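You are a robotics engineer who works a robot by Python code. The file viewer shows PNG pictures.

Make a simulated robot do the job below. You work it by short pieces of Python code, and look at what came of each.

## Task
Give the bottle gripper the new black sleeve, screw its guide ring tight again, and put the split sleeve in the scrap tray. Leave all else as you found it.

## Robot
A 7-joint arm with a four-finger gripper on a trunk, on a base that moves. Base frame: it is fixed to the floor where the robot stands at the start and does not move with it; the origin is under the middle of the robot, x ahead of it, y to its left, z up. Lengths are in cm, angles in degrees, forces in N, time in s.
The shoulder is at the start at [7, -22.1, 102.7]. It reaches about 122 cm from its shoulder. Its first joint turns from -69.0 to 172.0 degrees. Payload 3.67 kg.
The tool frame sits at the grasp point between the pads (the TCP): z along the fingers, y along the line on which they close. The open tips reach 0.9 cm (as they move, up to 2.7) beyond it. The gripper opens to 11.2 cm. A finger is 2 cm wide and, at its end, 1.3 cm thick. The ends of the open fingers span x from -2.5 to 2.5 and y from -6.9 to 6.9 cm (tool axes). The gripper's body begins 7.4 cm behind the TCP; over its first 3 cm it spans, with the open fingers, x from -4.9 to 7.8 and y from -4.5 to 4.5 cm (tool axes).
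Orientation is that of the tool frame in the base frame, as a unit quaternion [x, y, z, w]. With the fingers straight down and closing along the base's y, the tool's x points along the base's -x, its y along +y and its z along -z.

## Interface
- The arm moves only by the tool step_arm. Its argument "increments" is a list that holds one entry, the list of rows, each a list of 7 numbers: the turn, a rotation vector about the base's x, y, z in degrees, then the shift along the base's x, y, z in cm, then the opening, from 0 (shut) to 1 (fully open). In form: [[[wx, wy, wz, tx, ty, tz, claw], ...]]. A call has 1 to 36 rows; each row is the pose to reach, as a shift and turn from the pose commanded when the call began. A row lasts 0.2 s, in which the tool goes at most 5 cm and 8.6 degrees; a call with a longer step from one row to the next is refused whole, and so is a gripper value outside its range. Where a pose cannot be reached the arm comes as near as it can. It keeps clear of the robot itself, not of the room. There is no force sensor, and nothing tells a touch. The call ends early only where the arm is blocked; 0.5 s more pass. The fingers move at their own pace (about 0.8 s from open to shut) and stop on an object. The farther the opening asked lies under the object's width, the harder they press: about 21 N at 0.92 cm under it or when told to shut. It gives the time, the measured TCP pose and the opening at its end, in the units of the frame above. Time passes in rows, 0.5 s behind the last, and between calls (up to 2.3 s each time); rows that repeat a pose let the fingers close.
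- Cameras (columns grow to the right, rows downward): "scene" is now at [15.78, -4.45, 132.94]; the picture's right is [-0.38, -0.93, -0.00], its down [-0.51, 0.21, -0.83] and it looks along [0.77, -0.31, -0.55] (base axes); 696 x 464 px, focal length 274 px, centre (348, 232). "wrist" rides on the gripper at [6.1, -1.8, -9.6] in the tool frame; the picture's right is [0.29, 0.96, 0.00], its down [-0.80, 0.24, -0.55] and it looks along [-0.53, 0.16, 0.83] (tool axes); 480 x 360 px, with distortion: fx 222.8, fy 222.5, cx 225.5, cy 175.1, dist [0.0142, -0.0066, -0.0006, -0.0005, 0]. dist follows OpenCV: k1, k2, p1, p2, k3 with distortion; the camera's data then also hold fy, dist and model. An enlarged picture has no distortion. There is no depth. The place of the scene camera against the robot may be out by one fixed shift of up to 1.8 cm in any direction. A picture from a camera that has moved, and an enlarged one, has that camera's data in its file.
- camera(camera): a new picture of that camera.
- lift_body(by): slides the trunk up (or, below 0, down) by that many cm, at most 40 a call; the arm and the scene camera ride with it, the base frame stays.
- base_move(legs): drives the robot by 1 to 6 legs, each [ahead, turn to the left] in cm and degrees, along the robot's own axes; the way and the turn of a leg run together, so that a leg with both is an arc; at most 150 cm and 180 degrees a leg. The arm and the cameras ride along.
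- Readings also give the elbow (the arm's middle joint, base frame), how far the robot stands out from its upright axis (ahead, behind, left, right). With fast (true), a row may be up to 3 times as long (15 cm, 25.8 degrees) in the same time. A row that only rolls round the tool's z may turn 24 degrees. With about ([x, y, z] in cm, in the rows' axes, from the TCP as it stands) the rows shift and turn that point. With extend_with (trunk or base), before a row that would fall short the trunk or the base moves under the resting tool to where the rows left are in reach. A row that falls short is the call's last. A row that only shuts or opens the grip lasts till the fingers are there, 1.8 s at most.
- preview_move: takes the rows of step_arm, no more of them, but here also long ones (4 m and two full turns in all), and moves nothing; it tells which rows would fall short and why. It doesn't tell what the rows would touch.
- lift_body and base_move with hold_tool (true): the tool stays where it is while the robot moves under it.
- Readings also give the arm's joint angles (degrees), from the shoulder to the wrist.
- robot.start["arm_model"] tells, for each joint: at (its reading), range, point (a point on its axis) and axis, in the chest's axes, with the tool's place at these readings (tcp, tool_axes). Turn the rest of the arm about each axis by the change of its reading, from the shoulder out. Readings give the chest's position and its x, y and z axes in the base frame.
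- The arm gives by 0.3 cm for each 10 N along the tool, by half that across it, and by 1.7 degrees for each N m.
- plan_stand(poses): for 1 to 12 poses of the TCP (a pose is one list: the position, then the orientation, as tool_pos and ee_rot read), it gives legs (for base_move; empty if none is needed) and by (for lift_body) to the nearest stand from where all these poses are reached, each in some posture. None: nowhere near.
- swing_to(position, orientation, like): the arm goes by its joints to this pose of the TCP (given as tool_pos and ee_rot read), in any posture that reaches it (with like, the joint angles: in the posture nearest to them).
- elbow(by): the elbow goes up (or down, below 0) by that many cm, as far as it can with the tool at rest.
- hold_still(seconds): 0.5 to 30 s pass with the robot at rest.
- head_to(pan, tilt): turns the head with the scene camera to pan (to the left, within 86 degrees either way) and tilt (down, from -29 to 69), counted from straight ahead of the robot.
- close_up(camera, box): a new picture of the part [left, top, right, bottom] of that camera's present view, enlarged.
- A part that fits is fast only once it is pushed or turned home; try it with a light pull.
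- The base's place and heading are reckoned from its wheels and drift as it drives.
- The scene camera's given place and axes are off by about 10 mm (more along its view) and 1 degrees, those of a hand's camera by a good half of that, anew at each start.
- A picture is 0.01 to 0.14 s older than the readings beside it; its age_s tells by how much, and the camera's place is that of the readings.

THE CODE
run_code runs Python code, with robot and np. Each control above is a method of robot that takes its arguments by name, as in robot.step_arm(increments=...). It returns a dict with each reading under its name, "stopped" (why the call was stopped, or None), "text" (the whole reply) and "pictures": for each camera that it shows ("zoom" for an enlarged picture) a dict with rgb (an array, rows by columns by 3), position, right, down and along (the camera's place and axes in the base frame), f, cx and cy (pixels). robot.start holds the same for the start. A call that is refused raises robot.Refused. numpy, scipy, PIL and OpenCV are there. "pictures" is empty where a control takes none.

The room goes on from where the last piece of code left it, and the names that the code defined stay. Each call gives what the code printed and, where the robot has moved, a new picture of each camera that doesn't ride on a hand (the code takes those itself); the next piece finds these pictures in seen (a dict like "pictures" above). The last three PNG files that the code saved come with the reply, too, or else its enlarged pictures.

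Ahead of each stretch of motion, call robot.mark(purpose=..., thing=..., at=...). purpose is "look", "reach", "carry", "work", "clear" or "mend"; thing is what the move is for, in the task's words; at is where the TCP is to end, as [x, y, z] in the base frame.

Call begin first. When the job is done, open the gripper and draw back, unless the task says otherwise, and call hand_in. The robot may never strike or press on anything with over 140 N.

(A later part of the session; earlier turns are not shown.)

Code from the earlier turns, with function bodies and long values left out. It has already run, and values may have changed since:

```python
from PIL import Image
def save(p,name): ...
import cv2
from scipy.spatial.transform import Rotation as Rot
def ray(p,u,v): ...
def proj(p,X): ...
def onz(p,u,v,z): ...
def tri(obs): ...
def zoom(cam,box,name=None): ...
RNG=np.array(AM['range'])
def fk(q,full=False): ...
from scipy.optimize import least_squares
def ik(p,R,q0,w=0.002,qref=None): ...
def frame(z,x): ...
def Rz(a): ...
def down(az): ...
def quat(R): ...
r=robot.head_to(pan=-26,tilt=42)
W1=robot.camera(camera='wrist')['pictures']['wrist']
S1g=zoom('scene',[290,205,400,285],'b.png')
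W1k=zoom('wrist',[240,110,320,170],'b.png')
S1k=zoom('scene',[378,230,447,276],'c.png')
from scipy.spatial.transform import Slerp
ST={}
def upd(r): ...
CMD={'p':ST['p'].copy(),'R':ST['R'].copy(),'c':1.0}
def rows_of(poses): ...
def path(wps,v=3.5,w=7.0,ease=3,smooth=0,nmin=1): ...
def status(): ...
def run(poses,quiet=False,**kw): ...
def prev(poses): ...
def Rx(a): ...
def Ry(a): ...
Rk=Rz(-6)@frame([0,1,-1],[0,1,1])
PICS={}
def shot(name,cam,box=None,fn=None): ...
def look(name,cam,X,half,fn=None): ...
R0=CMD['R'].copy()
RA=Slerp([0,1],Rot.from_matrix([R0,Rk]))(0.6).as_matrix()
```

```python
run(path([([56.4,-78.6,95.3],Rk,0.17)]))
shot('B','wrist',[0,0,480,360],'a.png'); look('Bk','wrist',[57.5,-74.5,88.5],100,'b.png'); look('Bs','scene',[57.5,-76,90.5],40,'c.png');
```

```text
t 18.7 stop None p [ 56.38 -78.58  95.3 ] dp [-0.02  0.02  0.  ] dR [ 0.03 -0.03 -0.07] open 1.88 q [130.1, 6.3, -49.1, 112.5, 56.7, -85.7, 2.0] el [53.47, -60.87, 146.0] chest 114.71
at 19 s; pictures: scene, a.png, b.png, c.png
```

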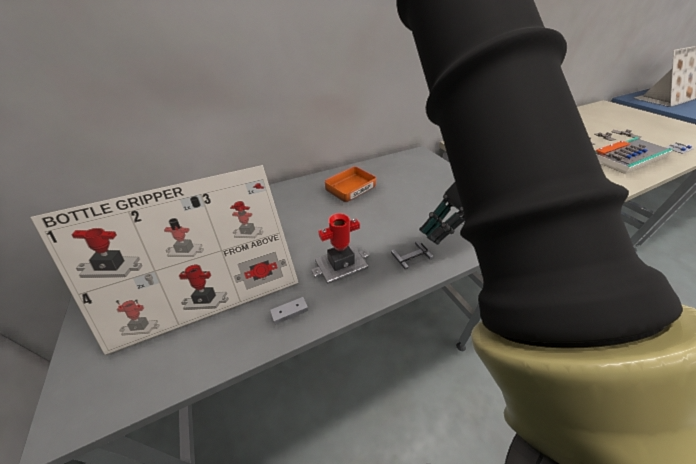

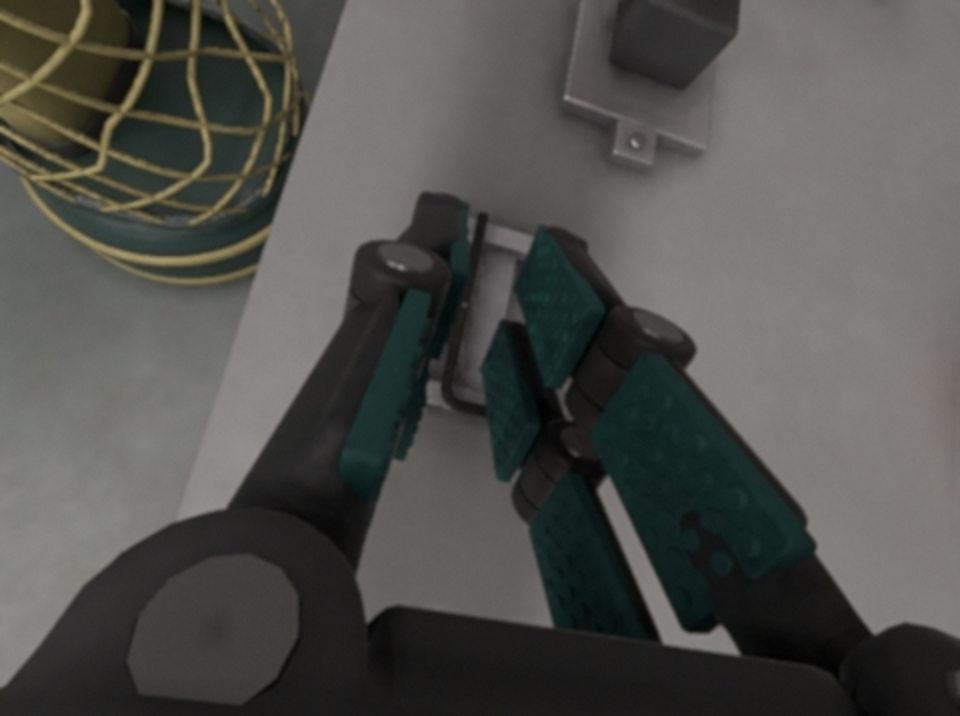

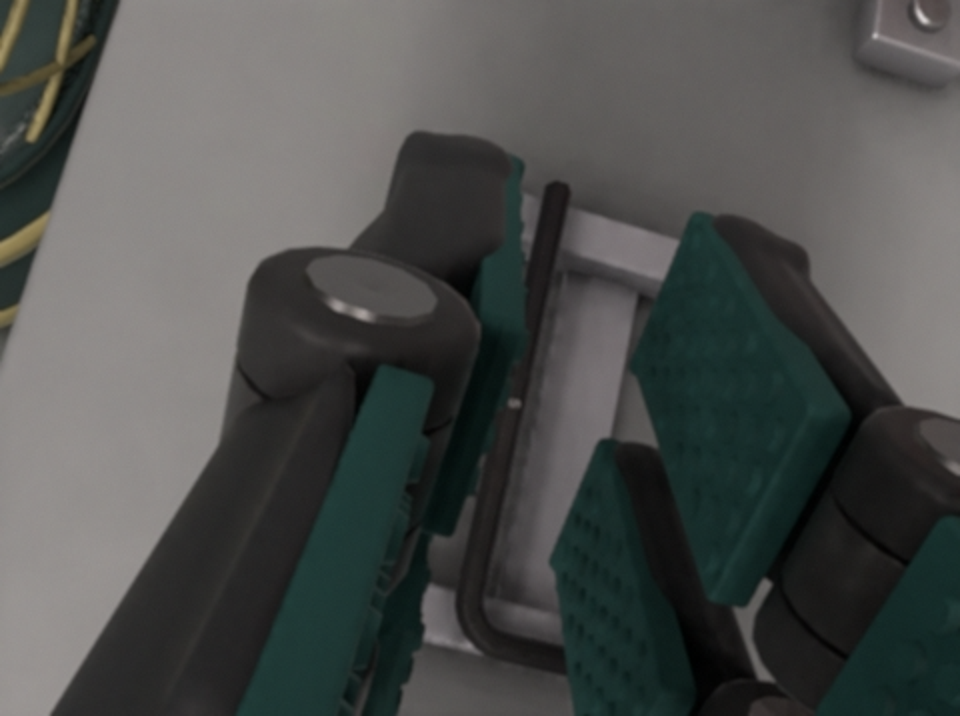

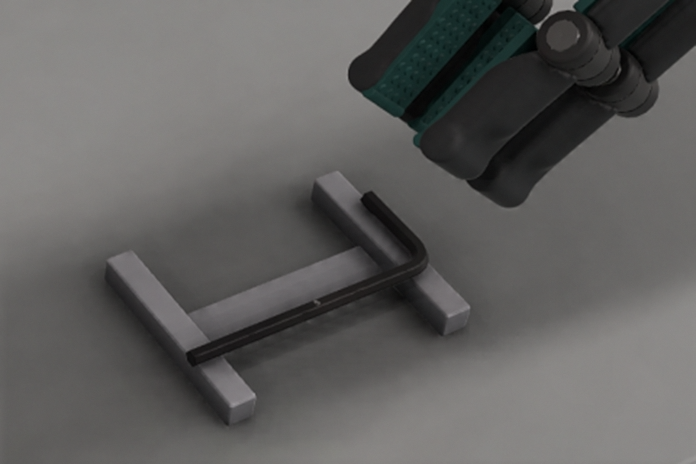

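```python
PICS['W1']=dict(PICS['A']); PICS['W1'].update({k:PICS['W1k'][k] for k in ['position','right','down','along','tp','tR','t']}); PICS['W1']['open']=11.19
OBS=[]  # (pic, feature, u, v, sigma px)
def add(pic,sc,sig=2.0,**kw):
    for n,(u,v) in kw.items():
        OBS[:]=[o for o in OBS if not(o[0]==pic and o[1]==n)]
        OBS.append((pic,n,(u+.5)/sc-.5,(v+.5)/sc-.5,sig/sc))
add('S1k',1,tip=(230,322),short=(434,133),mark=(376,256),LFR=(305,364),LFL=(277,376),LBL=(135,207),LBR=(161,197),RBL=(375,114),RBR=(399,104),RFR=(553,261),RFL=(526,272),plR=(426,192))
add('W1k',1,tip=(361,188),short=(107,203),mark=(248,160),LFR=(354,127),LFL=(375,135),LBL=(297,290),LBR=(276,285),RBL=(110,239),RBR=(89,235),RFR=(156,73),RFL=(177,79),plR=(140,178),plL=(299,220))
add('Ak',2,3,tip=(675,189),mark=(505,341),short=(427,617),RFR=(259,411),RFL=(295,381),RBL=(497,651),RBR=(465,679),LFL=(606,119),LFR=(570,148),plR=(421,540),plL=(667,325),plLn=(622,262))
add('Bk',2,3,tip=(558,185),mark=(514,403),plL=(637,293),plLn=(566,271),boltR=(932,10))
add('Bs',1,tip=(190,359),mark=(316,302),short=(368,197),LBL=(107,260),LBR=(131,250),LFL=(230,406),LFR=(256,396),RBL=(315,180),RBR=(338,170),RFL=(446,315),RFR=(470,305),plR=(357,246))
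add('S1g',1,boltR=(460,274),boltL=(181,379),scrL=(226,145),scrR=(402,88),bpFR=(481,350),bpBR=(392,230),bpFL=(246,444))
add('A',2,2,boltR=(665,238),scrR=(882,183),bpFR=(649,183),bpBR=(697,267),bpFL=(749,99))
add('B',2,2,boltR=(635,141),bpFR=(564,96),bpBR=(707,150))
# pad tip corners: F<side><index>, index 0..3 = x +2.5,+0.5,-0.5,-2.5
add('Bk',2,3,Fp0=(697,212),Fp1=(631,368),Fp2=(601,439),Fp3=(551,563),Fm0=(523,160))
add('Bs',1,Fp0=(363,93),Fp1=(400,117),Fm0=(415,141))
add('Ak',2,3,Fp0=(800,286),Fp1=(687,519),Fp2=(633,629),Fm0=(145,93))
add('W1',2.5,2,Fp0=(908,380),Fp1=(855,455),Fp2=(827,493),Fp3=(787,551),Fm0=(322,205),Fm1=(318,313),Fm2=(313,363),Fm3=(310,442))
CAL={'w':np.zeros(6),'s':np.zeros(6)}
def cpic(p,cal=None,dp=None):
    """picture with corrected camera; corrections in camera axes"""
    c=(cal or CAL)['w' if p['cam']=='wrist' else 's']
    Rc=np.c_[p['right'],p['down'],p['along']]; U,_,Vt=np.linalg.svd(Rc); Rc=U@Vt
    pos=np.array(p['position'])+Rc@c[:3]; Rc=Rc@Rot.from_rotvec(np.radians(c[3:])).as_matrix()
    if dp is not None and p['cam']=='wrist':
        D=Rot.from_rotvec(np.radians(dp[3:])).as_matrix(); pos=p['tp']+dp[:3]+D@(pos-p['tp']); Rc=D@Rc
    q=dict(p); q.update(position=pos,right=Rc[:,0],down=Rc[:,1],along=Rc[:,2]); return q
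PTS={}; EXTRA=[]
def ba(verbose=True):
    names=sorted({o[1] for o in OBS if o[1][0]!='F' and not o[1].startswith('T_')})
    names=[n for n in names if sum(o[1]==n for o in OBS)>1]
    tn=sorted({o[1] for o in OBS if o[1].startswith('T_')})
    obs=[o for o in OBS if o[1] in names or o[1][0]=='F' or o[1] in tn]
    ts=sorted({PICS[o[0]]['t'] for o in obs}); ops=sorted({PICS[o[0]]['open'] for o in obs if o[1][0]=='F'})
    X0=[PTS[n] if n in PTS else tri([(cpic(PICS[o[0]]),o[2],o[3]) for o in obs if o[1]==n])[0] for n in names]
    X0+=[PTS.get(n,np.array([0,0,5.])) for n in tn]; an=names+tn
    x0=np.r_[CAL['w'],CAL['s'],np.ravel(X0),np.zeros(6*len(ts)),[2.0]*len(ops),0,0]
    def un(x):
        i=12+3*len(an); j=i+6*len(ts)
        return dict(w=x[:6],s=x[6:12]),dict(zip(an,x[12:i].reshape(-1,3))),dict(zip(ts,x[i:j].reshape(-1,6))),dict(zip(ops,x[j:-2])),x[-2],x[-1]
    def f(x):
        cal,P,D,ZT,dy,dx=un(x); res=[]
        C={n:cpic(PICS[n],cal,D[PICS[n]['t']]) for n in {o[0] for o in obs}}
        for pic,n,u,v,s in obs:
            p=PICS[pic]
            if n[0]=='F' or n.startswith('T_'):
                if n[0]=='F':
                    k=int(n[2]); L=np.array([[2.5-dx,.5+dx,-.5-dx,-2.5+dx][k],(1 if n[1]=='p' else -1)*(p['open']/2+dy),ZT[p['open']]])
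                else: L=P[n]
                d=D[p['t']]; X=p['tp']+d[:3]+Rot.from_rotvec(np.radians(d[3:])).as_matrix()@p['tR']@L
            else: X=P[n]
            res+=list((proj(C[pic],X)-[u,v])/s)
        res+=list(cal['w']/[.4,.4,.4,.4,.4,.4])+list(cal['s']/[1,1,1.3,.8,.8,.8])
        for d in D.values(): res+=list(d/[.02,.02,.02,.07,.07,.07])
        res+=[dy/.1,dx/.1]
        if 11.19 in ZT: res.append((ZT[11.19]-0.88)/.07)
        for e in EXTRA: res+=list(np.atleast_1d(e(P)))
        return np.array(res)
    s=least_squares(f,x0,loss='soft_l1',f_scale=1.5)
    cal,P,D,ZT,dy,dx=un(s.x); CAL.update(cal); PTS.update(P)
    sd=np.sqrt(np.diag(np.linalg.pinv(s.jac.T@s.jac)))
    if verbose:
        print('cal',cal,'sd',sd[:12]); print('ztip',ZT,'dy',dy,'dx',dx)
        for i,n in enumerate(an): print(n,P[n],sd[12+3*i:15+3*i].round(2))
        r=s.fun[:2*len(obs)].reshape(-1,2); print('rms',r.std())
        for o,e in zip(obs,r):
            if np.linalg.norm(e)>2.2: print('  big',o[:2],e)
EXTRA[:]=[lambda P:[(P[n][2]-P['LFL'][2])/.02 for n in ['LFR','LBL','LBR','RFL','RFR','RBL','RBR']]]
ba()
```

```text
cal {'w': array([-0.836, -0.091,  0.923,  0.026,  0.105, -0.012]), 's': array([ 0.526,  0.522,  1.075, -0.293, -0.901,  0.503])} sd [0.033 0.053 0.08  0.112 0.116 0.145 0.456 0.389 0.511 0.297 0.384 0.216]
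ztip {1.88: np.float64(2.9053235497633176), 4.43: np.float64(2.6617387558471566), 11.19: np.float64(0.8951108841744091)} dy 0.10235526721343113 dx 0.007026255122498527
LBL [ 63.364 -70.654  85.7  ] [0.09 0.1  0.14]
LBR [ 63.29  -71.563  85.698] [0.09 0.1  0.14]
LFL [ 56.444 -69.918  85.7  ] [0.06 0.09 0.14]
LFR [ 56.333 -70.839  85.697] [0.06 0.09 0.14]
RBL [ 62.499 -78.867  85.699] [0.09 0.08 0.14]
RBR [ 62.426 -79.765  85.701] [0.09 0.08 0.14]
RFL [ 55.584 -78.107  85.7  ] [0.06 0.08 0.14]
RFR [ 55.477 -79.013  85.703] [0.06 0.07 0.14]
boltR [ 66.696 -63.686  85.951] [0.13 0.15 0.16]
bpBR [ 71.368 -62.749  85.577] [0.19 0.16 0.19]
bpFL [ 63.785 -50.132  85.501] [0.17 0.22 0.23]
bpFR [ 62.348 -61.885  85.734] [0.11 0.15 0.17]
mark [ 57.921 -74.643  86.263] [0.06 0.08 0.14]
plL [ 60.541 -71.433  85.155] [0.4  0.48 1.06]
plLn [ 58.864 -71.374  85.356] [0.5  0.82 1.79]
plR [ 59.777 -78.329  85.176] [0.08 0.08 0.16]
scrR [ 66.969 -60.492  99.04 ] [0.14 0.14 0.12]
short [ 60.756 -79.494  86.026] [0.09 0.08 0.16]
tip [ 58.376 -69.88   86.054] [0.06 0.09 0.14]
rms 1.9039782358056776
  big ('W1k', 'LFR') [-0.168  2.389]
  big ('A', 'bpBR') [0.588 2.126]
  big ('Bs', 'Fp0') [2.857 1.461]
  big ('Ak', 'Fp0') [-13.503   0.534]
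  big ('Ak', 'Fp1') [-13.302   1.154]
  big ('Ak', 'Fp2') [-12.19   -0.225]
  big ('Ak', 'Fm0') [-3.969  1.256]
  big ('W1', 'Fp0') [ 4.532 -0.406]
  big ('W1', 'Fp1') [2.217 1.045]
  big ('W1', 'Fp2') [ 3.373 -0.592]
  big ('W1', 'Fm0') [ 1.618 -1.558]
at 19 s; pictures: none, as the robot has not moved
```

```python
FOBS=[o for o in OBS if o[1][0]=='F']; OBS[:]=[o for o in OBS if o[1][0]!='F']
CAL.update(w=np.zeros(6),s=np.zeros(6)); PTS.clear(); ba()
def intool(p):
    q=dict(cpic(p)); Rt=p['tR'].T
    q.update(position=Rt@(q['position']-p['tp']),right=Rt@q['right'],down=Rt@q['down'],along=Rt@q['along']); return q
print(intool(PICS['Bk'])['position'])
for pic,n,u,v,s in FOBS:
    o,d=ray(intool(PICS[pic]),u,v); x=[2.5,.5,-.5,-2.5][int(n[2])]
    print(pic,n,PICS[pic]['open'],(o+d*(x-o[0])/d[0]))
for n in ['Fp0','Fp1','Fm0']: print(n,tri([(intool(PICS[o[0]]),o[2],o[3]) for o in FOBS if o[1]==n and o[0] in('Bk','Bs')]))
```

```text
cal {'w': array([-0.591, -0.398,  0.069, -0.586, -0.184,  0.112]), 's': array([ 0.084,  0.332, -0.207, -0.206, -0.87 ,  0.679])} sd [0.246 0.24  0.382 0.34  0.278 0.352 0.653 0.514 0.712 0.345 0.47  0.348]
ztip {} dy 0.0 dx 0.0
LBL [ 63.534 -70.463  85.913] [0.28 0.26 0.48]
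LBR [ 63.455 -71.384  85.912] [0.28 0.26 0.48]
LFL [ 56.503 -69.694  85.913] [0.23 0.27 0.48]
LFR [ 56.387 -70.626  85.91 ] [0.23 0.26 0.48]
RBL [ 62.63  -78.789  85.913] [0.27 0.21 0.48]
RBR [ 62.553 -79.699  85.915] [0.27 0.21 0.48]
RFL [ 55.597 -77.988  85.913] [0.22 0.22 0.48]
RFR [ 55.484 -78.905  85.916] [0.22 0.22 0.48]
boltR [ 66.966 -63.409  86.186] [0.32 0.33 0.46]
bpBR [ 71.726 -62.484  85.784] [0.38 0.34 0.48]
bpFL [ 64.086 -49.672  85.617] [0.36 0.45 0.5 ]
bpFR [ 62.532 -61.563  85.956] [0.29 0.34 0.47]
mark [ 57.993 -74.494  86.475] [0.24 0.23 0.48]
plL [ 60.721 -71.199  85.246] [0.45 0.51 1.09]
plLn [ 59.096 -70.981  85.11 ] [0.53 0.75 1.67]
plR [ 59.863 -78.232  85.384] [0.25 0.22 0.49]
scrR [ 67.137 -60.143  99.504] [0.31 0.34 0.39]
short [ 60.85  -79.415  86.249] [0.26 0.21 0.49]
tip [ 58.467 -69.657  86.277] [0.24 0.27 0.47]
rms 0.529196845673859
  big ('W1k', 'LFR') [0.11  2.382]
  big ('A', 'bpBR') [0.664 2.153]
[ 6.245 -2.417 -9.301]
Bk Fp0 1.88 [2.5   1.71  4.688]
Bk Fp1 1.88 [0.5   1.431 3.738]
Bk Fp2 1.88 [-0.5    1.337  3.419]
Bk Fp3 1.88 [-2.5    1.272  3.08 ]
Bk Fm0 1.88 [ 2.5   -0.734  4.635]
Bs Fp0 1.88 [2.5   1.536 2.853]
Bs Fp1 1.88 [0.5   1.274 2.797]
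Bs Fm0 1.88 [ 2.5   -0.878  2.808]
Ak Fp0 4.43 [2.5   3.707 4.704]
Ak Fp1 4.43 [0.5  3.32 3.75]
Ak Fp2 4.43 [-0.5    3.152  3.35 ]
Ak Fm0 4.43 [ 2.5   -2.23   4.591]
W1 Fp0 11.19 [2.5   6.964 2.024]
W1 Fp1 11.19 [0.5   6.625 1.554]
W1 Fp2 11.19 [-0.5    6.282  1.142]
W1 Fp3 11.19 [-2.5    6.265  1.035]
W1 Fm0 11.19 [ 2.5   -6.37   2.228]
W1 Fm1 11.19 [ 0.5   -6.13   1.585]
W1 Fm2 11.19 [-0.5   -6.063  1.232]
W1 Fm3 11.19 [-2.5   -5.991  1.067]
Fp0 (array([3.017, 1.176, 2.804]), [0.025, 0.025])
Fp1 (array([0.901, 1.094, 2.761]), [0.057, 0.057])
Fm0 (array([ 2.951, -1.039,  2.772]), [0.094, 0.094])
at 19 s; pictures: none, as the robot has not moved
```

```python
OBS+=FOBS
def ba(verbose=True,show=None):
    names=sorted({o[1] for o in OBS if o[1][0]!='F' and not o[1].startswith('T_')})
    names=[n for n in names if sum(o[1]==n for o in OBS)>1]
    tn=sorted({o[1] for o in OBS if o[1].startswith('T_')})
    obs=[o for o in OBS if o[1] in names or o[1][0]=='F' or o[1] in tn]
    ts=sorted({PICS[o[0]]['t'] for o in obs}); ops=sorted({PICS[o[0]]['open'] for o in obs if o[1][0]=='F'})
    X0=[PTS[n] if n in PTS else tri([(cpic(PICS[o[0]]),o[2],o[3]) for o in obs if o[1]==n])[0] for n in names]
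    X0+=[PTS.get(n,np.array([0,0,5.])) for n in tn]; an=names+tn
    x0=np.r_[CAL['w'],CAL['s'],np.ravel(X0),np.zeros(6*len(ts)),np.ravel([[o/2,2.0] for o in ops]),0]
    def un(x):
        i=12+3*len(an); j=i+6*len(ts)
        return dict(w=x[:6],s=x[6:12]),dict(zip(an,x[12:i].reshape(-1,3))),dict(zip(ts,x[i:j].reshape(-1,6))),dict(zip(ops,x[j:-1].reshape(-1,2))),x[-1]
    pn={o[0] for o in obs}
    def f(x):
        cal,P,D,ZT,dx=un(x); res=[]
        C={n:cpic(PICS[n],cal,D[PICS[n]['t']]) for n in pn}
        DR={t:Rot.from_rotvec(np.radians(d[3:])).as_matrix() for t,d in D.items()}
        for pic,n,u,v,s in obs:
            p=PICS[pic]
            if n[0]=='F' or n.startswith('T_'):
                if n[0]=='F':
                    k=int(n[2]); L=np.array([[2.5-dx,.5+dx,-.5-dx,-2.5+dx][k],(1 if n[1]=='p' else -1)*ZT[p['open']][0],ZT[p['open']][1]])
                else: L=P[n]
                X=p['tp']+D[p['t']][:3]+DR[p['t']]@p['tR']@L
            else: X=P[n]
            res+=list((proj(C[pic],X)-[u,v])/s)
        res+=list(cal['w']/[.4,.4,.4,.4,.4,.4])+list(cal['s']/[1,1,1.3,.8,.8,.8])
        for d in D.values(): res+=list(d/[.02,.02,.02,.07,.07,.07])
        res+=[dx/.07]
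        if 11.19 in ZT: res.append((ZT[11.19][1]-0.88)/.07)
        for e in EXTRA: res+=list(np.atleast_1d(e(P)))
        return np.array(res)
    s=least_squares(f,x0,loss='soft_l1',f_scale=1.5,max_nfev=40)
    cal,P,D,ZT,dx=un(s.x); CAL.update(cal); PTS.update(P); ST['D']=D
    sd=np.sqrt(np.diag(np.linalg.pinv(s.jac.T@s.jac)))
    if verbose:
        print('cal',cal,'sd',sd[:12]); print('half gap, ztip',ZT,'dx',dx)
        for i,n in enumerate(an):
            if show is None or any(n.startswith(k) for k in show): print(n,P[n],sd[12+3*i:15+3*i].round(2))
        r=s.fun[:2*len(obs)].reshape(-1,2); print('rms',r.std())
        for o,e in zip(obs,r):
            if np.linalg.norm(e)>2.2: print('  big',o[:2],e)
ba(); print(intool(PICS['Bk'])['position'])
```

```text
cal {'w': array([-0.816, -0.09 ,  0.898,  0.048,  0.056,  0.086]), 's': array([ 0.458,  0.507,  1.057, -0.282, -0.85 ,  0.586])} sd [0.035 0.052 0.1   0.112 0.118 0.14  0.456 0.39  0.525 0.298 0.383 0.216]
half gap, ztip {1.88: array([1.031, 2.904]), 4.43: array([2.67 , 2.833]), 11.19: array([5.683, 0.889])} dx 0.018249075837170153
LBL [ 63.374 -70.657  85.704] [0.09 0.1  0.14]
LBR [ 63.298 -71.566  85.703] [0.09 0.1  0.14]
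LFL [ 56.451 -69.907  85.704] [0.06 0.09 0.14]
LFR [ 56.339 -70.827  85.702] [0.06 0.09 0.14]
RBL [ 62.493 -78.87   85.703] [0.09 0.08 0.14]
RBR [ 62.419 -79.768  85.706] [0.09 0.08 0.14]
RFL [ 55.577 -78.097  85.704] [0.06 0.08 0.14]
RFR [ 55.467 -79.003  85.707] [0.06 0.07 0.14]
boltR [ 66.716 -63.691  85.962] [0.13 0.15 0.16]
bpBR [ 71.392 -62.762  85.585] [0.19 0.17 0.19]
bpFL [ 63.828 -50.128  85.513] [0.17 0.22 0.23]
bpFR [ 62.369 -61.88   85.747] [0.11 0.15 0.17]
mark [ 57.921 -74.636  86.267] [0.06 0.08 0.14]
plL [ 60.543 -71.433  85.172] [0.39 0.47 1.05]
plLn [ 58.882 -71.347  85.321] [0.5  0.81 1.78]
plR [ 59.771 -78.327  85.179] [0.08 0.08 0.16]
scrR [ 66.998 -60.504  99.053] [0.14 0.15 0.12]
short [ 60.749 -79.495  86.029] [0.09 0.08 0.16]
tip [ 58.384 -69.872  86.062] [0.06 0.09 0.14]
rms 1.8087686823469433
  big ('W1k', 'LFR') [-0.156  2.361]
  big ('A', 'bpBR') [0.627 2.134]
  big ('Bs', 'Fp0') [3.063 1.657]
  big ('Ak', 'Fp0') [-1.987  2.825]
  big ('Ak', 'Fm0') [-21.037  -4.721]
  big ('W1', 'Fp0') [ 3.504 -0.35 ]
  big ('W1', 'Fp2') [ 2.659 -0.579]
[ 5.494 -2.426 -8.783]
at 19 s; pictures: none, as the robot has not moved
```

```python
def overlay(name,pts,fn,sc=2,tool=False,crop=None,lines=()):
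    p=PICS[name]; c=intool(p) if tool else cpic(p)
    im=cv2.resize(p['rgb'],None,fx=sc,fy=sc,interpolation=cv2.INTER_CUBIC)
    g=lambda X:tuple(int(round(t*16)) for t in (proj(c,X)+.5)*sc-.5)
    for X in pts: cv2.circle(im,g(X),40,(255,255,0),-1,cv2.LINE_AA,4)
    for L in lines:
        for a,b in zip(L[:-1],L[1:]): cv2.line(im,g(a),g(b),(0,255,255),1,cv2.LINE_AA,4)
    if crop: im=im[crop[1]:crop[3],crop[0]:crop[2]]
    Image.fromarray(im).save(fn)
def bright(name,fn,g=0.6,sc=2):
    im=(255*(PICS[name]['rgb']/255.)**g).astype(np.uint8); im=cv2.resize(im,None,fx=sc,fy=sc,interpolation=cv2.INTER_CUBIC); Image.fromarray(im).save(fn)
overlay('A',[[x,s*2.3,2.7] for x in(2.5,.5,-.5,-2.5) for s in(1,-1)],'a.png',tool=True)
shot('Bf','wrist',[200,85,320,205]); bright('Bf','b.png')
look('Bsf','scene',[56.5,-77,93.5],22); bright('Bsf','c.png',sc=1.5)
```

```text
at 19 s; pictures: a.png, b.png, c.png
```

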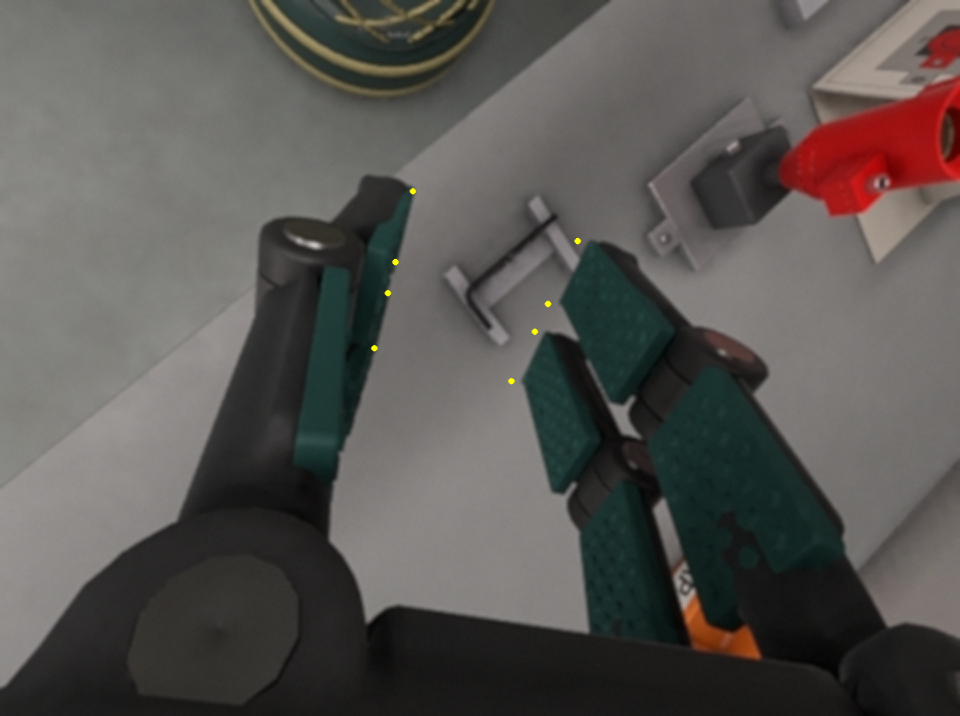

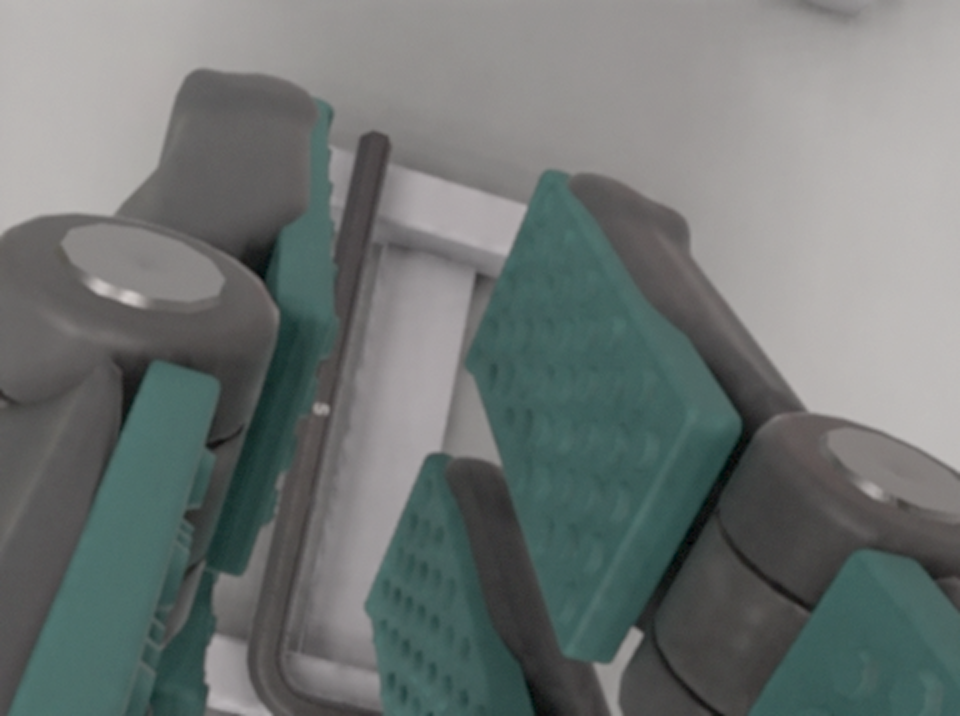

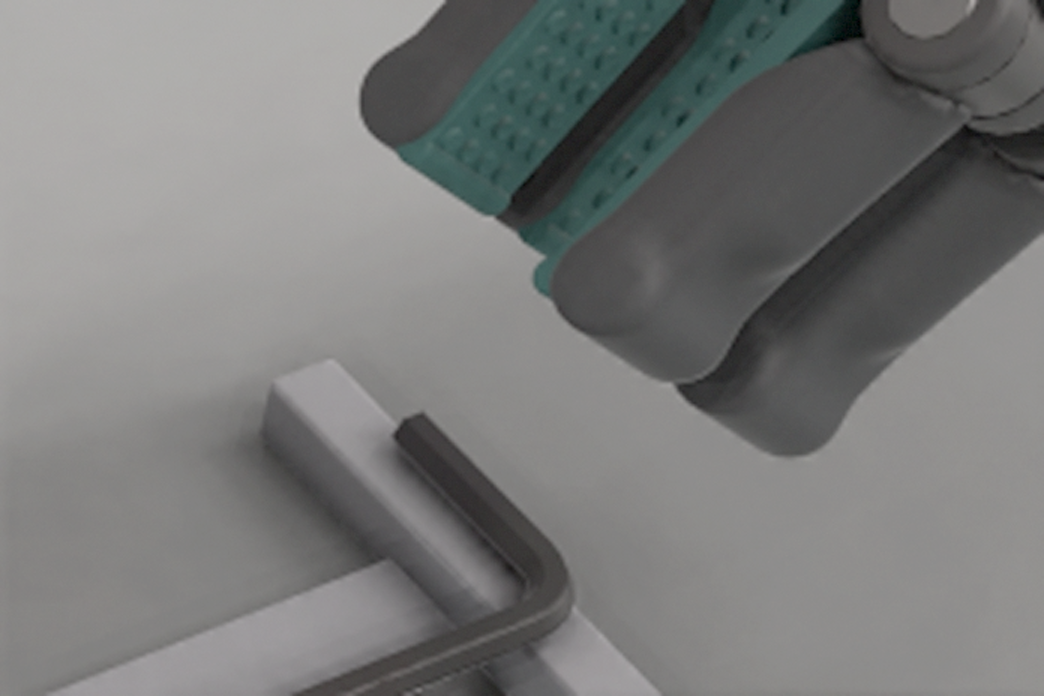

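```python
OBS[:]=[o for o in OBS if not(o[0]=='Ak' and o[1][0]=='F')]
ba(show=['tip','mark','short','RF','RBL','plR'])
kd=PTS['tip']-PTS['mark']; print(np.degrees(np.arctan2(kd[0],kd[1])))
kd=np.array([np.sin(np.radians(5.9)),np.cos(np.radians(5.9)),0])
C=PTS['mark']+kd*(-76.95-PTS['mark'][1])/kd[1]; C[2]=PTS['RFL'][2]-0.36
Gk=C+Rk@[2.5,0,-2.85]; print(C,Gk)
robot.mark(purpose='reach',thing='hex key',at=list(map(float,Gk)))
run(path([(Gk+[0,-0.3,1.5],Rk,0.15),(Gk,Rk,0.13)],v=1.8,smooth=0.6))
look('Ck','wrist',[58,-74.5,86],80,'a.png'); look('Cs','scene',C+[0,0,1],24); bright('Cs','b.png',sc=1.5)
```

```text
cal {'w': array([-0.744, -0.095,  0.876,  0.014, -0.025,  0.023]), 's': array([ 0.611,  0.596,  1.01 , -0.207, -0.983,  0.595])} sd [0.036 0.052 0.108 0.112 0.122 0.137 0.454 0.387 0.533 0.296 0.382 0.215]
half gap, ztip {1.88: array([1.072, 2.91 ]), 11.19: array([5.671, 0.886])} dx 0.015994656013299885
RBL [ 62.53  -78.862  85.695] [0.09 0.08 0.14]
RFL [ 55.605 -78.091  85.695] [0.06 0.08 0.14]
RFR [ 55.497 -78.997  85.698] [0.06 0.07 0.14]
mark [ 57.95  -74.631  86.258] [0.06 0.08 0.14]
plR [ 59.806 -78.32   85.169] [0.08 0.08 0.16]
short [ 60.785 -79.487  86.021] [0.09 0.08 0.16]
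tip [ 58.408 -69.865  86.055] [0.06 0.09 0.14]
rms 0.6619228465192687
  big ('W1k', 'LFR') [-0.134  2.337]
  big ('A', 'bpBR') [0.699 2.173]
  big ('Bk', 'Fm0') [-3.539  0.054]
  big ('Bs', 'Fp0') [2.68  1.339]
5.485954322304472
[ 57.711 -76.95   85.335] [ 57.685 -77.196  89.118]
t 20.7 stop None p [ 57.66 -77.24  89.05] dp [-0.02 -0.04 -0.07] dR [-0.06 -0.29  0.35] open 1.48 q [125.3, 7.8, -44.8, 111.8, 60.8, -81.7, -0.1] el [55.63, -62.34, 142.19] chest 114.73
at 21 s; pictures: scene, a.png, b.png
```

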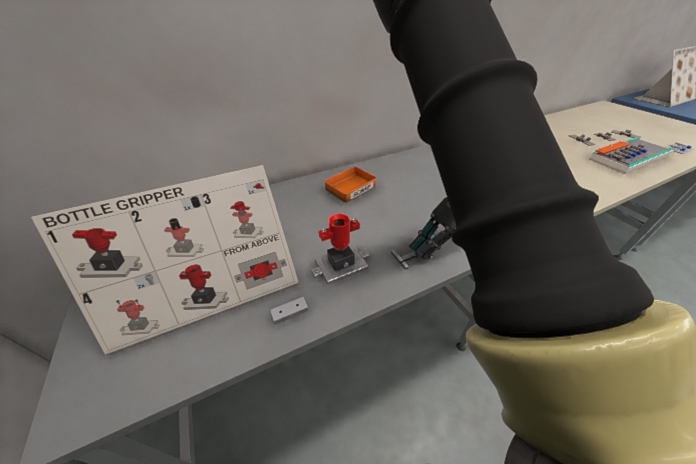

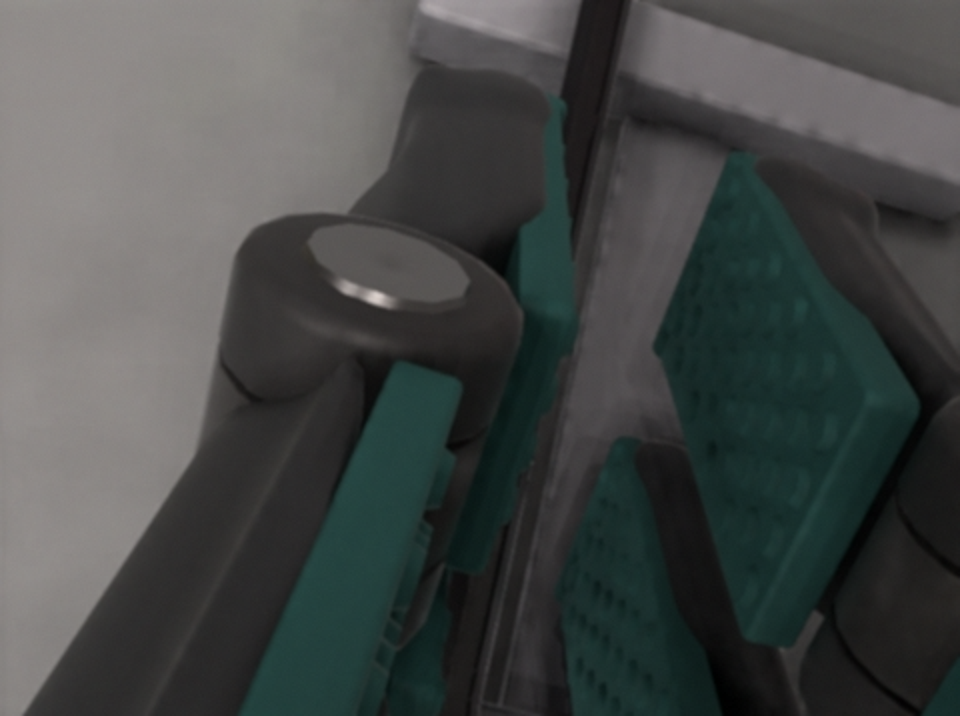

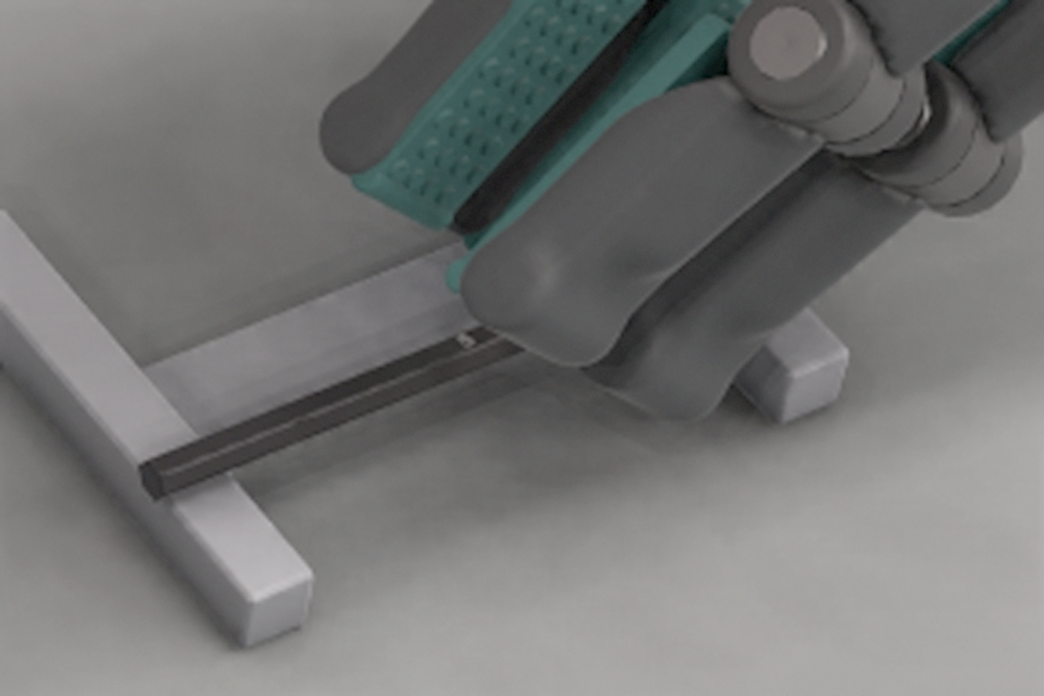

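```python
def grip(c,n=1):
    return run([(CMD['p'].copy(),CMD['R'].copy(),c)]*n)
grip(0.0)
look('Ds','scene',[58,-75,87],30); bright('Ds','a.png',sc=1.5)
robot.mark(purpose='carry',thing='hex key, to stand it in the holder block',at=[60,-38,93])
run(path([(Gk+[-0.5,0,6],Rk,0)],v=2.5))
look('Es','scene',[57.5,-75,92.5],30); bright('Es','b.png',sc=1.5)
shot('E','wrist',[160,40,320,280]); bright('E','c.png')
```

```text
t 21.2 stop None p [ 57.67 -77.28  89.04] dp [-0.01 -0.08 -0.08] dR [ 0.02 -0.31  0.17] open 0.61 q [125.3, 7.8, -44.8, 111.7, 60.8, -81.7, -0.1] el [55.62, -62.22, 142.09] chest 114.73
t 22.7 stop None p [ 57.16 -77.07  95.  ] dp [-0.02  0.13 -0.12] dR [ 0.04 -0.43  0.03] open 0.61 q [130.1, 5.1, -48.1, 113.3, 58.0, -85.2, 2.2] el [53.4, -59.77, 146.11] chest 114.67
at 23 s; pictures: scene, a.png, b.png, c.png
```

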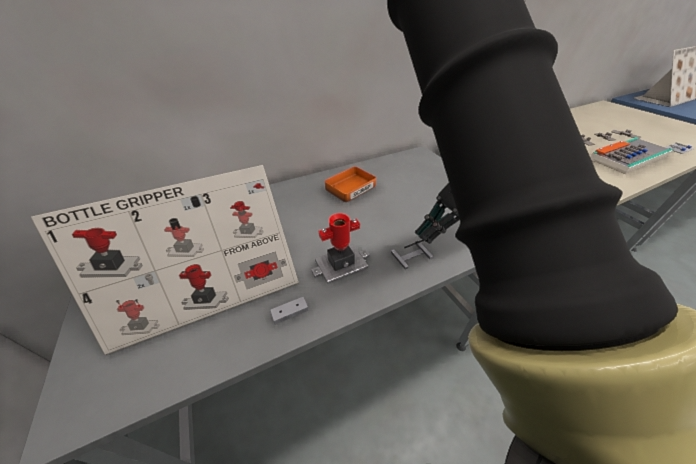

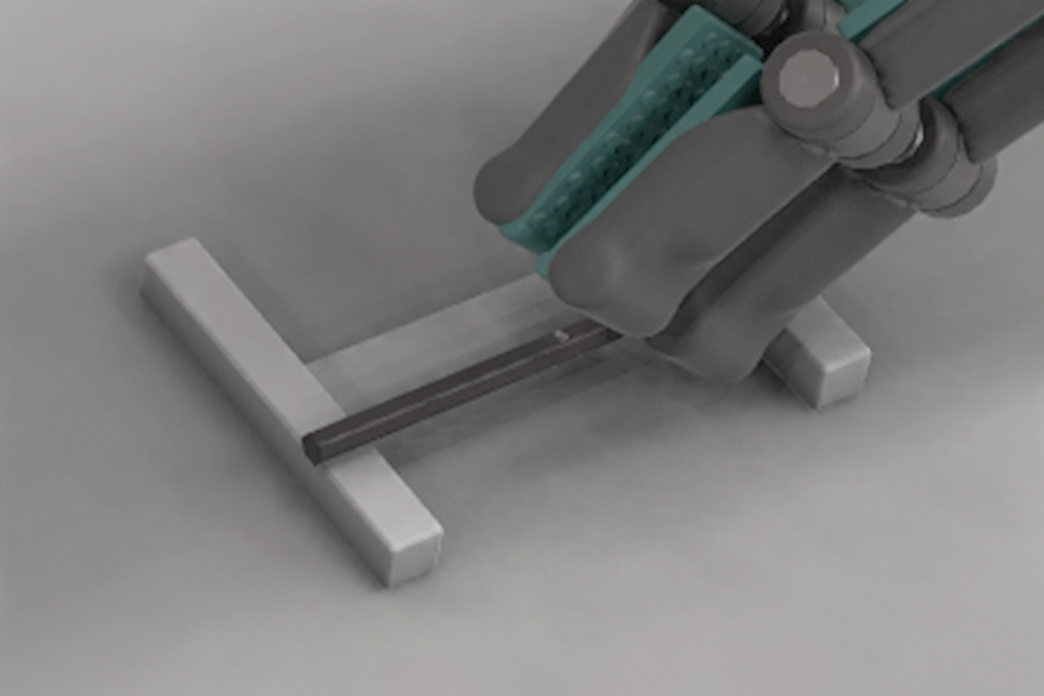

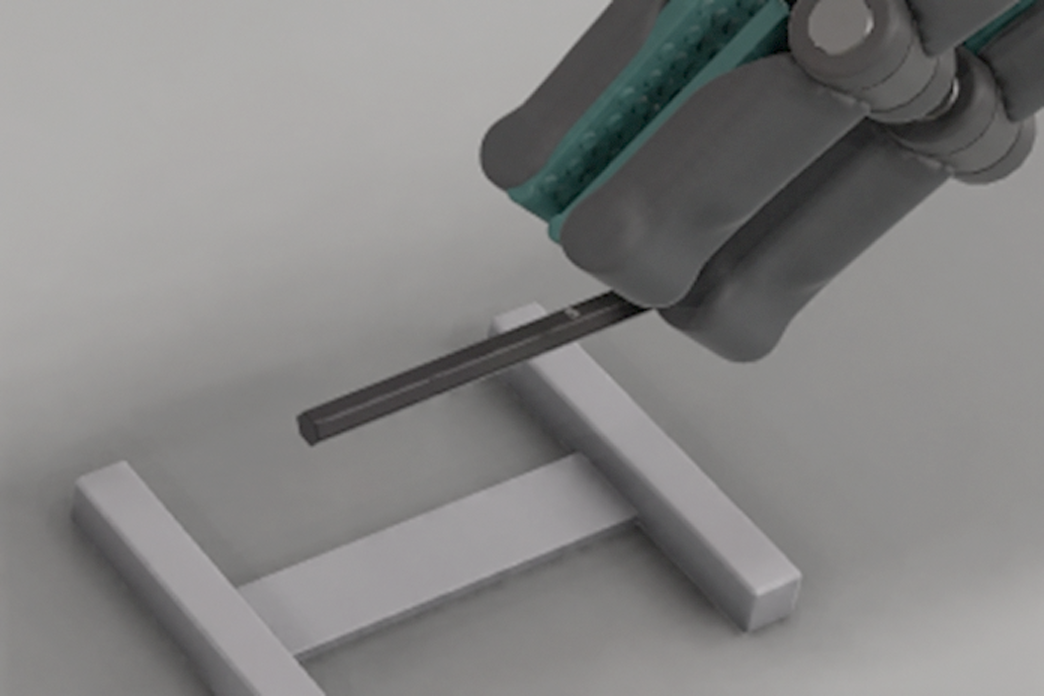

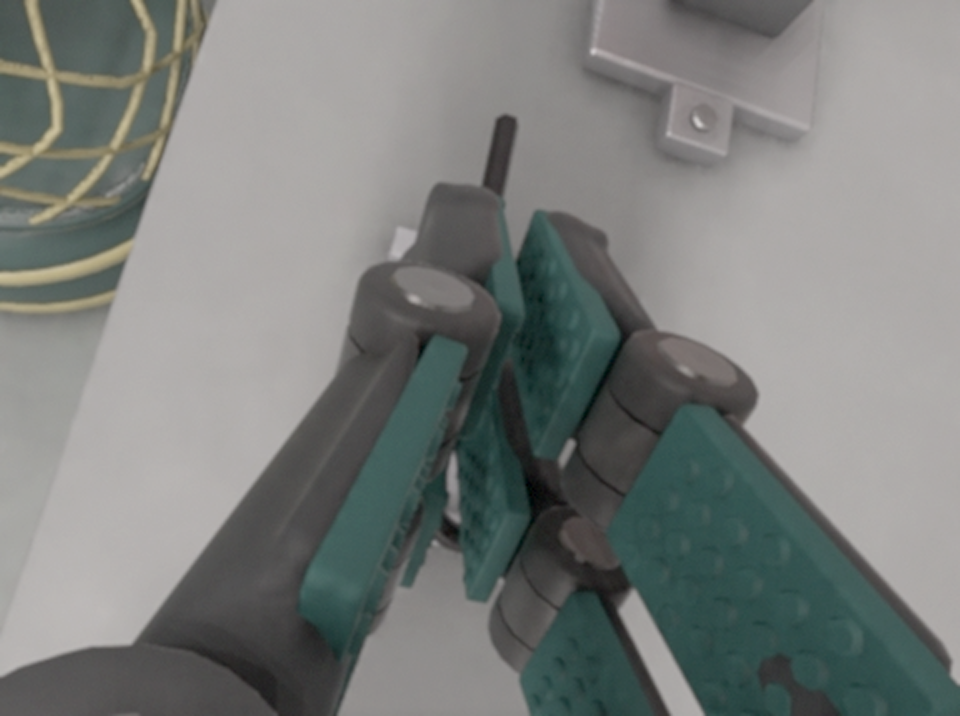

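```python
add('Es',1.5,3,T_tip1=(307,429),T_mark1=(571,313),LBL=(79,482),LBR=(124,461),RFL=(756,596),RFR=(801,576),plR=(579,452))
add('E',2,2.5,T_tip1=(506,119),boltR=(704,117),bpFR=(591,52),bpBR=(808,130))
PTS['T_tip1']=np.array([2.6,0,7.9]); OBS[:]=[o for o in OBS if o[1]!='T_mark1']
ba(show=['T_','bolt','bp'])
look('Eh','scene',[61,-39,86],26); bright('Eh','a.png',g=0.8,sc=1.5)
look('Eg','scene',[67.5,-56.5,98.5],26); bright('Eg','b.png',g=0.8,sc=1.5)
```

```text
cal {'w': array([-0.748, -0.099,  0.876, -0.011, -0.019,  0.023]), 's': array([ 0.581,  0.554,  1.001, -0.227, -0.977,  0.589])} sd [0.035 0.052 0.107 0.11  0.118 0.137 0.444 0.38  0.524 0.29  0.376 0.205]
half gap, ztip {1.88: array([1.069, 2.908]), 11.19: array([5.671, 0.885])} dx 0.015856835107357404
boltR [ 66.77  -63.665  85.974] [0.12 0.15 0.16]
bpBR [ 71.45  -62.74   85.576] [0.17 0.16 0.18]
bpFL [ 63.876 -50.11   85.487] [0.17 0.22 0.22]
bpFR [ 62.445 -61.88   85.715] [0.1  0.15 0.16]
T_tip1 [ 3.05  -0.013  7.232] [0.06 0.06 0.13]
rms 0.6648644812013551
  big ('W1k', 'LFR') [-0.14   2.445]
  big ('A', 'bpBR') [0.714 2.166]
  big ('Bk', 'Fm0') [-3.382  0.058]
  big ('Bs', 'Fp0') [2.924 1.511]
at 23 s; pictures: a.png, b.png
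```

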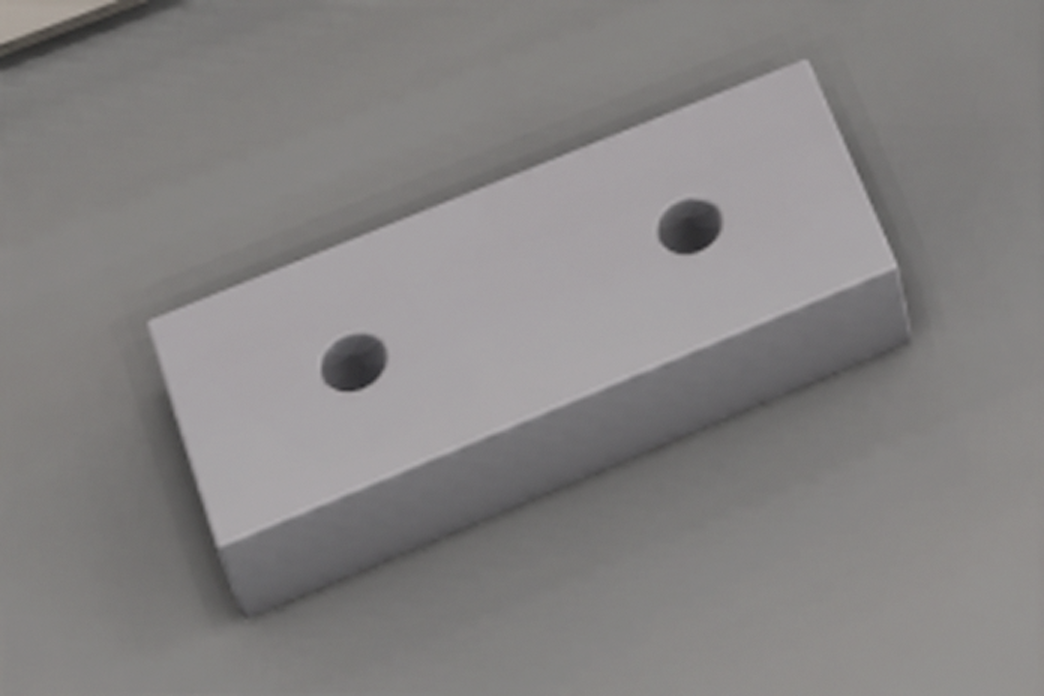

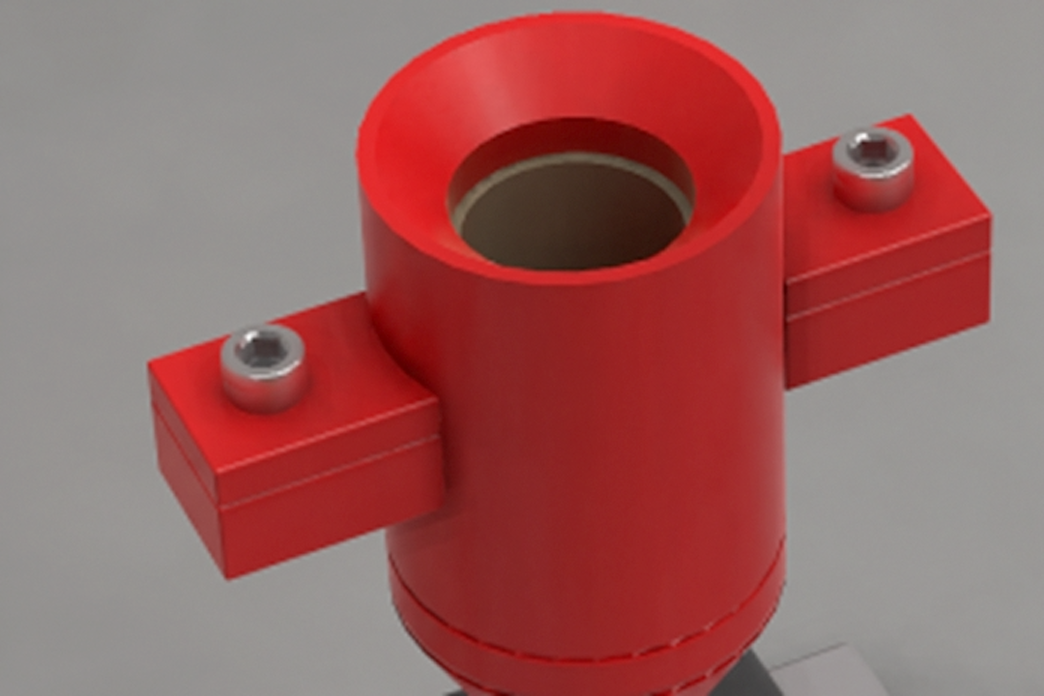

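```python
add('Eh',1.5,2.5,hL=(354,362),hR=(690,226),kFL=(221,546),kFR=(896,266),kBL=(149,323),kBR=(807,60),kFLb=(248,616))
add('Eg',1.5,2.5,scrL=(263,349),scrR=(873,151),eLF=(216,473),eLB=(148,361),eRF=(991,214),eRB=(910,114))
OBS[:]=[o for o in OBS if not(o[0]=='S1g' and o[1] in('scrL','scrR'))]
def ob(pic,n): 
    o=[o for o in OBS if o[0]==pic and o[1]==n][0]; return (cpic(PICS[pic]),o[2],o[3])
b=onz(*ob('Eh','kFLb'),84.75); o,d=ray(*ob('Eh','kFL')); t=np.linalg.lstsq(d[:2,None],(b-o)[:2],rcond=None)[0][0]; print(b,o+t*d)
zh=(o+t*d)[2]
for n in ['hL','hR','kFL','kFR','kBL','kBR']: print(n,onz(*ob('Eh',n),zh))
hR=onz(*ob('Eh','hR'),zh)
tip1=PTS['T_tip1']; piv=np.array([-2.5+0.47,0,2.85-0.47]); a1=(tip1-piv)/np.linalg.norm(tip1-piv); print(a1,np.degrees(np.arctan2(a1[0],a1[2])))
def Rhold(yaw,a1=a1):
    ang=np.degrees(np.arctan2(a1[0],a1[2]))
    return Rz(yaw)@Rx(-ang)@frame([0,0,-1],[0,1,0])
Rh=Rhold(10); print(Rh@a1)
pre=hR+[0,0,4]-Rh@tip1; print(pre)
Rmid=Slerp([0,1],Rot.from_matrix([Rk,Rh]))(0.5).as_matrix()
PH=path([([54,-57,104],Rmid,0),(pre+[-1,-2,2],Rh,0),(pre,Rh,0)],smooth=2.5); prev(PH); print(len(PH))
```

```text
[ 60.159 -34.441  84.75 ] [ 60.159 -34.44   86.276]
hL [ 61.553 -36.576  86.276]
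hR [ 61.117 -40.596  86.276]
kFL [ 60.159 -34.44   86.276]
kFR [ 59.316 -42.406  86.276]
kBL [ 63.328 -34.753  86.276]
kBR [ 62.478 -42.742  86.276]
[ 0.723 -0.002  0.691] 46.31411600014366
[-0.002 -0.    -1.   ]
[ 60.588 -37.518  97.477]
would fall short: row 11 (row 11: the arm would meet the robot's body; short by 0.9 cm and 2.0 degrees; another posture of the arm reaches the last pose; with extend_with the robot looks for a place from which the rows are in reach)
18
at 23 s; pictures: scene
```

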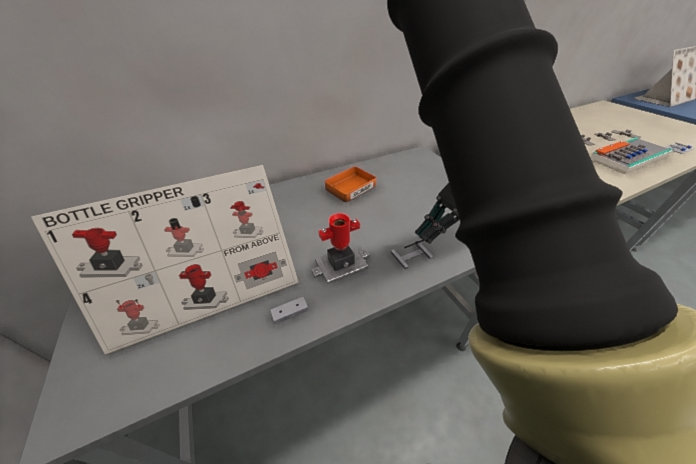

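```python
def chest():
    r=ST['r']; return np.array(r['chest position']),np.array(r['chest axes'])
print(chest())
def cax():
    c,A=chest(); h=ST['r']['robot x, y, heading'][2]
    return c,(A if abs(np.degrees(np.arctan2(A[1,0],A[0,0]))-h)<2 else A.T)
def fkw(q):
    c,A=cax(); p,R,pts,ax=fk(q,True); return c+A@p,A@R,pts@A.T+c
def swivel(q):
    pts=fkw(q)[2]; s,e,w=pts[1],pts[3],pts[5]; a=(w-s)/np.linalg.norm(w-s); up=np.array([0,0,1.])-a*a[2]; up/=np.linalg.norm(up); rt=np.cross(a,up)
    return np.degrees(np.arctan2((e-s)@rt,(e-s)@up))
def iks(p,R,sw,q0):
    def f(q):
        pp,RR,_=fkw(q); return np.r_[pp-p,30*Rot.from_matrix(RR@R.T).as_rotvec(),0.05*(swivel(q)-sw)]
    s=least_squares(f,np.clip(q0,RNG[:,0]+.01,RNG[:,1]-.01),bounds=(RNG[:,0],RNG[:,1])); return s.x,np.linalg.norm(s.fun[:6])
qn=np.array(ST['r']['joint angles']); print(fkw(qn)[0],ST['p'],swivel(qn))
for yaw in (10,-6,35):
  Rh=Rhold(yaw); pre=hR+[0,0,5]-Rh@tip1
  for sw in (15,30,45,60):
    q,e=iks(pre,Rh,sw,np.array([135,-5,40,120,-50,-60,140.])); print(yaw,sw,q.round(0),round(e,2),fkw(q)[2][3].round(0),round(swivel(q)))
for sw in (0,15,30,45,60):
    q,e=iks(np.array([67,-56,110]),down(180),sw,np.array([135,30,40,120,-50,-60,40.])); print('screw',sw,q.round(0),round(e,2),fkw(q)[2][3].round(0))
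```

```text
(array([  9.28, -25.24, 114.67]), array([[ 0.994, -0.11 , -0.   ],
       [ 0.11 ,  0.994,  0.001],
       [ 0.   , -0.001,  1.   ]]))
[ 57.2   -77.003  95.093] [ 57.16 -77.07  95.  ] -32.15171703700477
10 15 [146.  -8.  39. 127. -63. -69. 164.] 0.0 [ 45. -42. 156.] 15
10 30 [138.   2.  46. 127. -71. -81. 170.] 0.0 [ 51. -51. 151.] 30
10 45 [131.   8.  52. 127. -75. -90. 172.] 0.12 [ 54. -56. 147.] 40
10 60 [129.   9.  54. 127. -76. -93. 172.] 0.45 [ 55. -58. 145.] 44
-6 15 [144.  -8.  36. 121. -52. -73. 167.] 0.0 [ 47. -42. 154.] 15
-6 30 [138.  -1.  42. 121. -58. -81. 172.] 0.06 [ 51. -49. 152.] 26
-6 45 [138.  -0.  42. 120. -59. -82. 172.] 0.24 [ 51. -49. 151.] 27
-6 60 [137.   0.  43. 120. -59. -82. 172.] 0.43 [ 51. -50. 151.] 28
35 15 [150.  -6.  40. 138. -84. -62. 162.] 0.0 [ 43. -43. 158.] 15
35 30 [140.   4.  47. 138. -89. -76. 163.] 0.0 [ 49. -53. 153.] 30
35 45 [130.  12.  55. 138. -93. -91. 163.] 0.0 [ 54. -61. 146.] 45
35 60 [ 118.   19.   65.  138.  -97. -105.  162.] 0.0 [ 57. -67. 137.] 60
screw 0 [164.   1.  -2. 120.  -0. -45.  -9.] 0.0 [ 31. -51. 164.]
screw 15 [164.  13.   6. 120. -20. -47.  10.] 0.0 [ 30. -61. 162.]
screw 30 [161.  25.  15. 120. -36. -53.  25.] 0.0 [ 30. -71. 159.]
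screw 45 [156.  37.  26. 120. -49. -62.  37.] 0.0 [ 30. -80. 152.]
screw 60 [147.  47.  41. 120. -59. -73.  45.] 0.0 [ 32. -87. 144.]
at 23 s; pictures: none, as the robot has not moved
```

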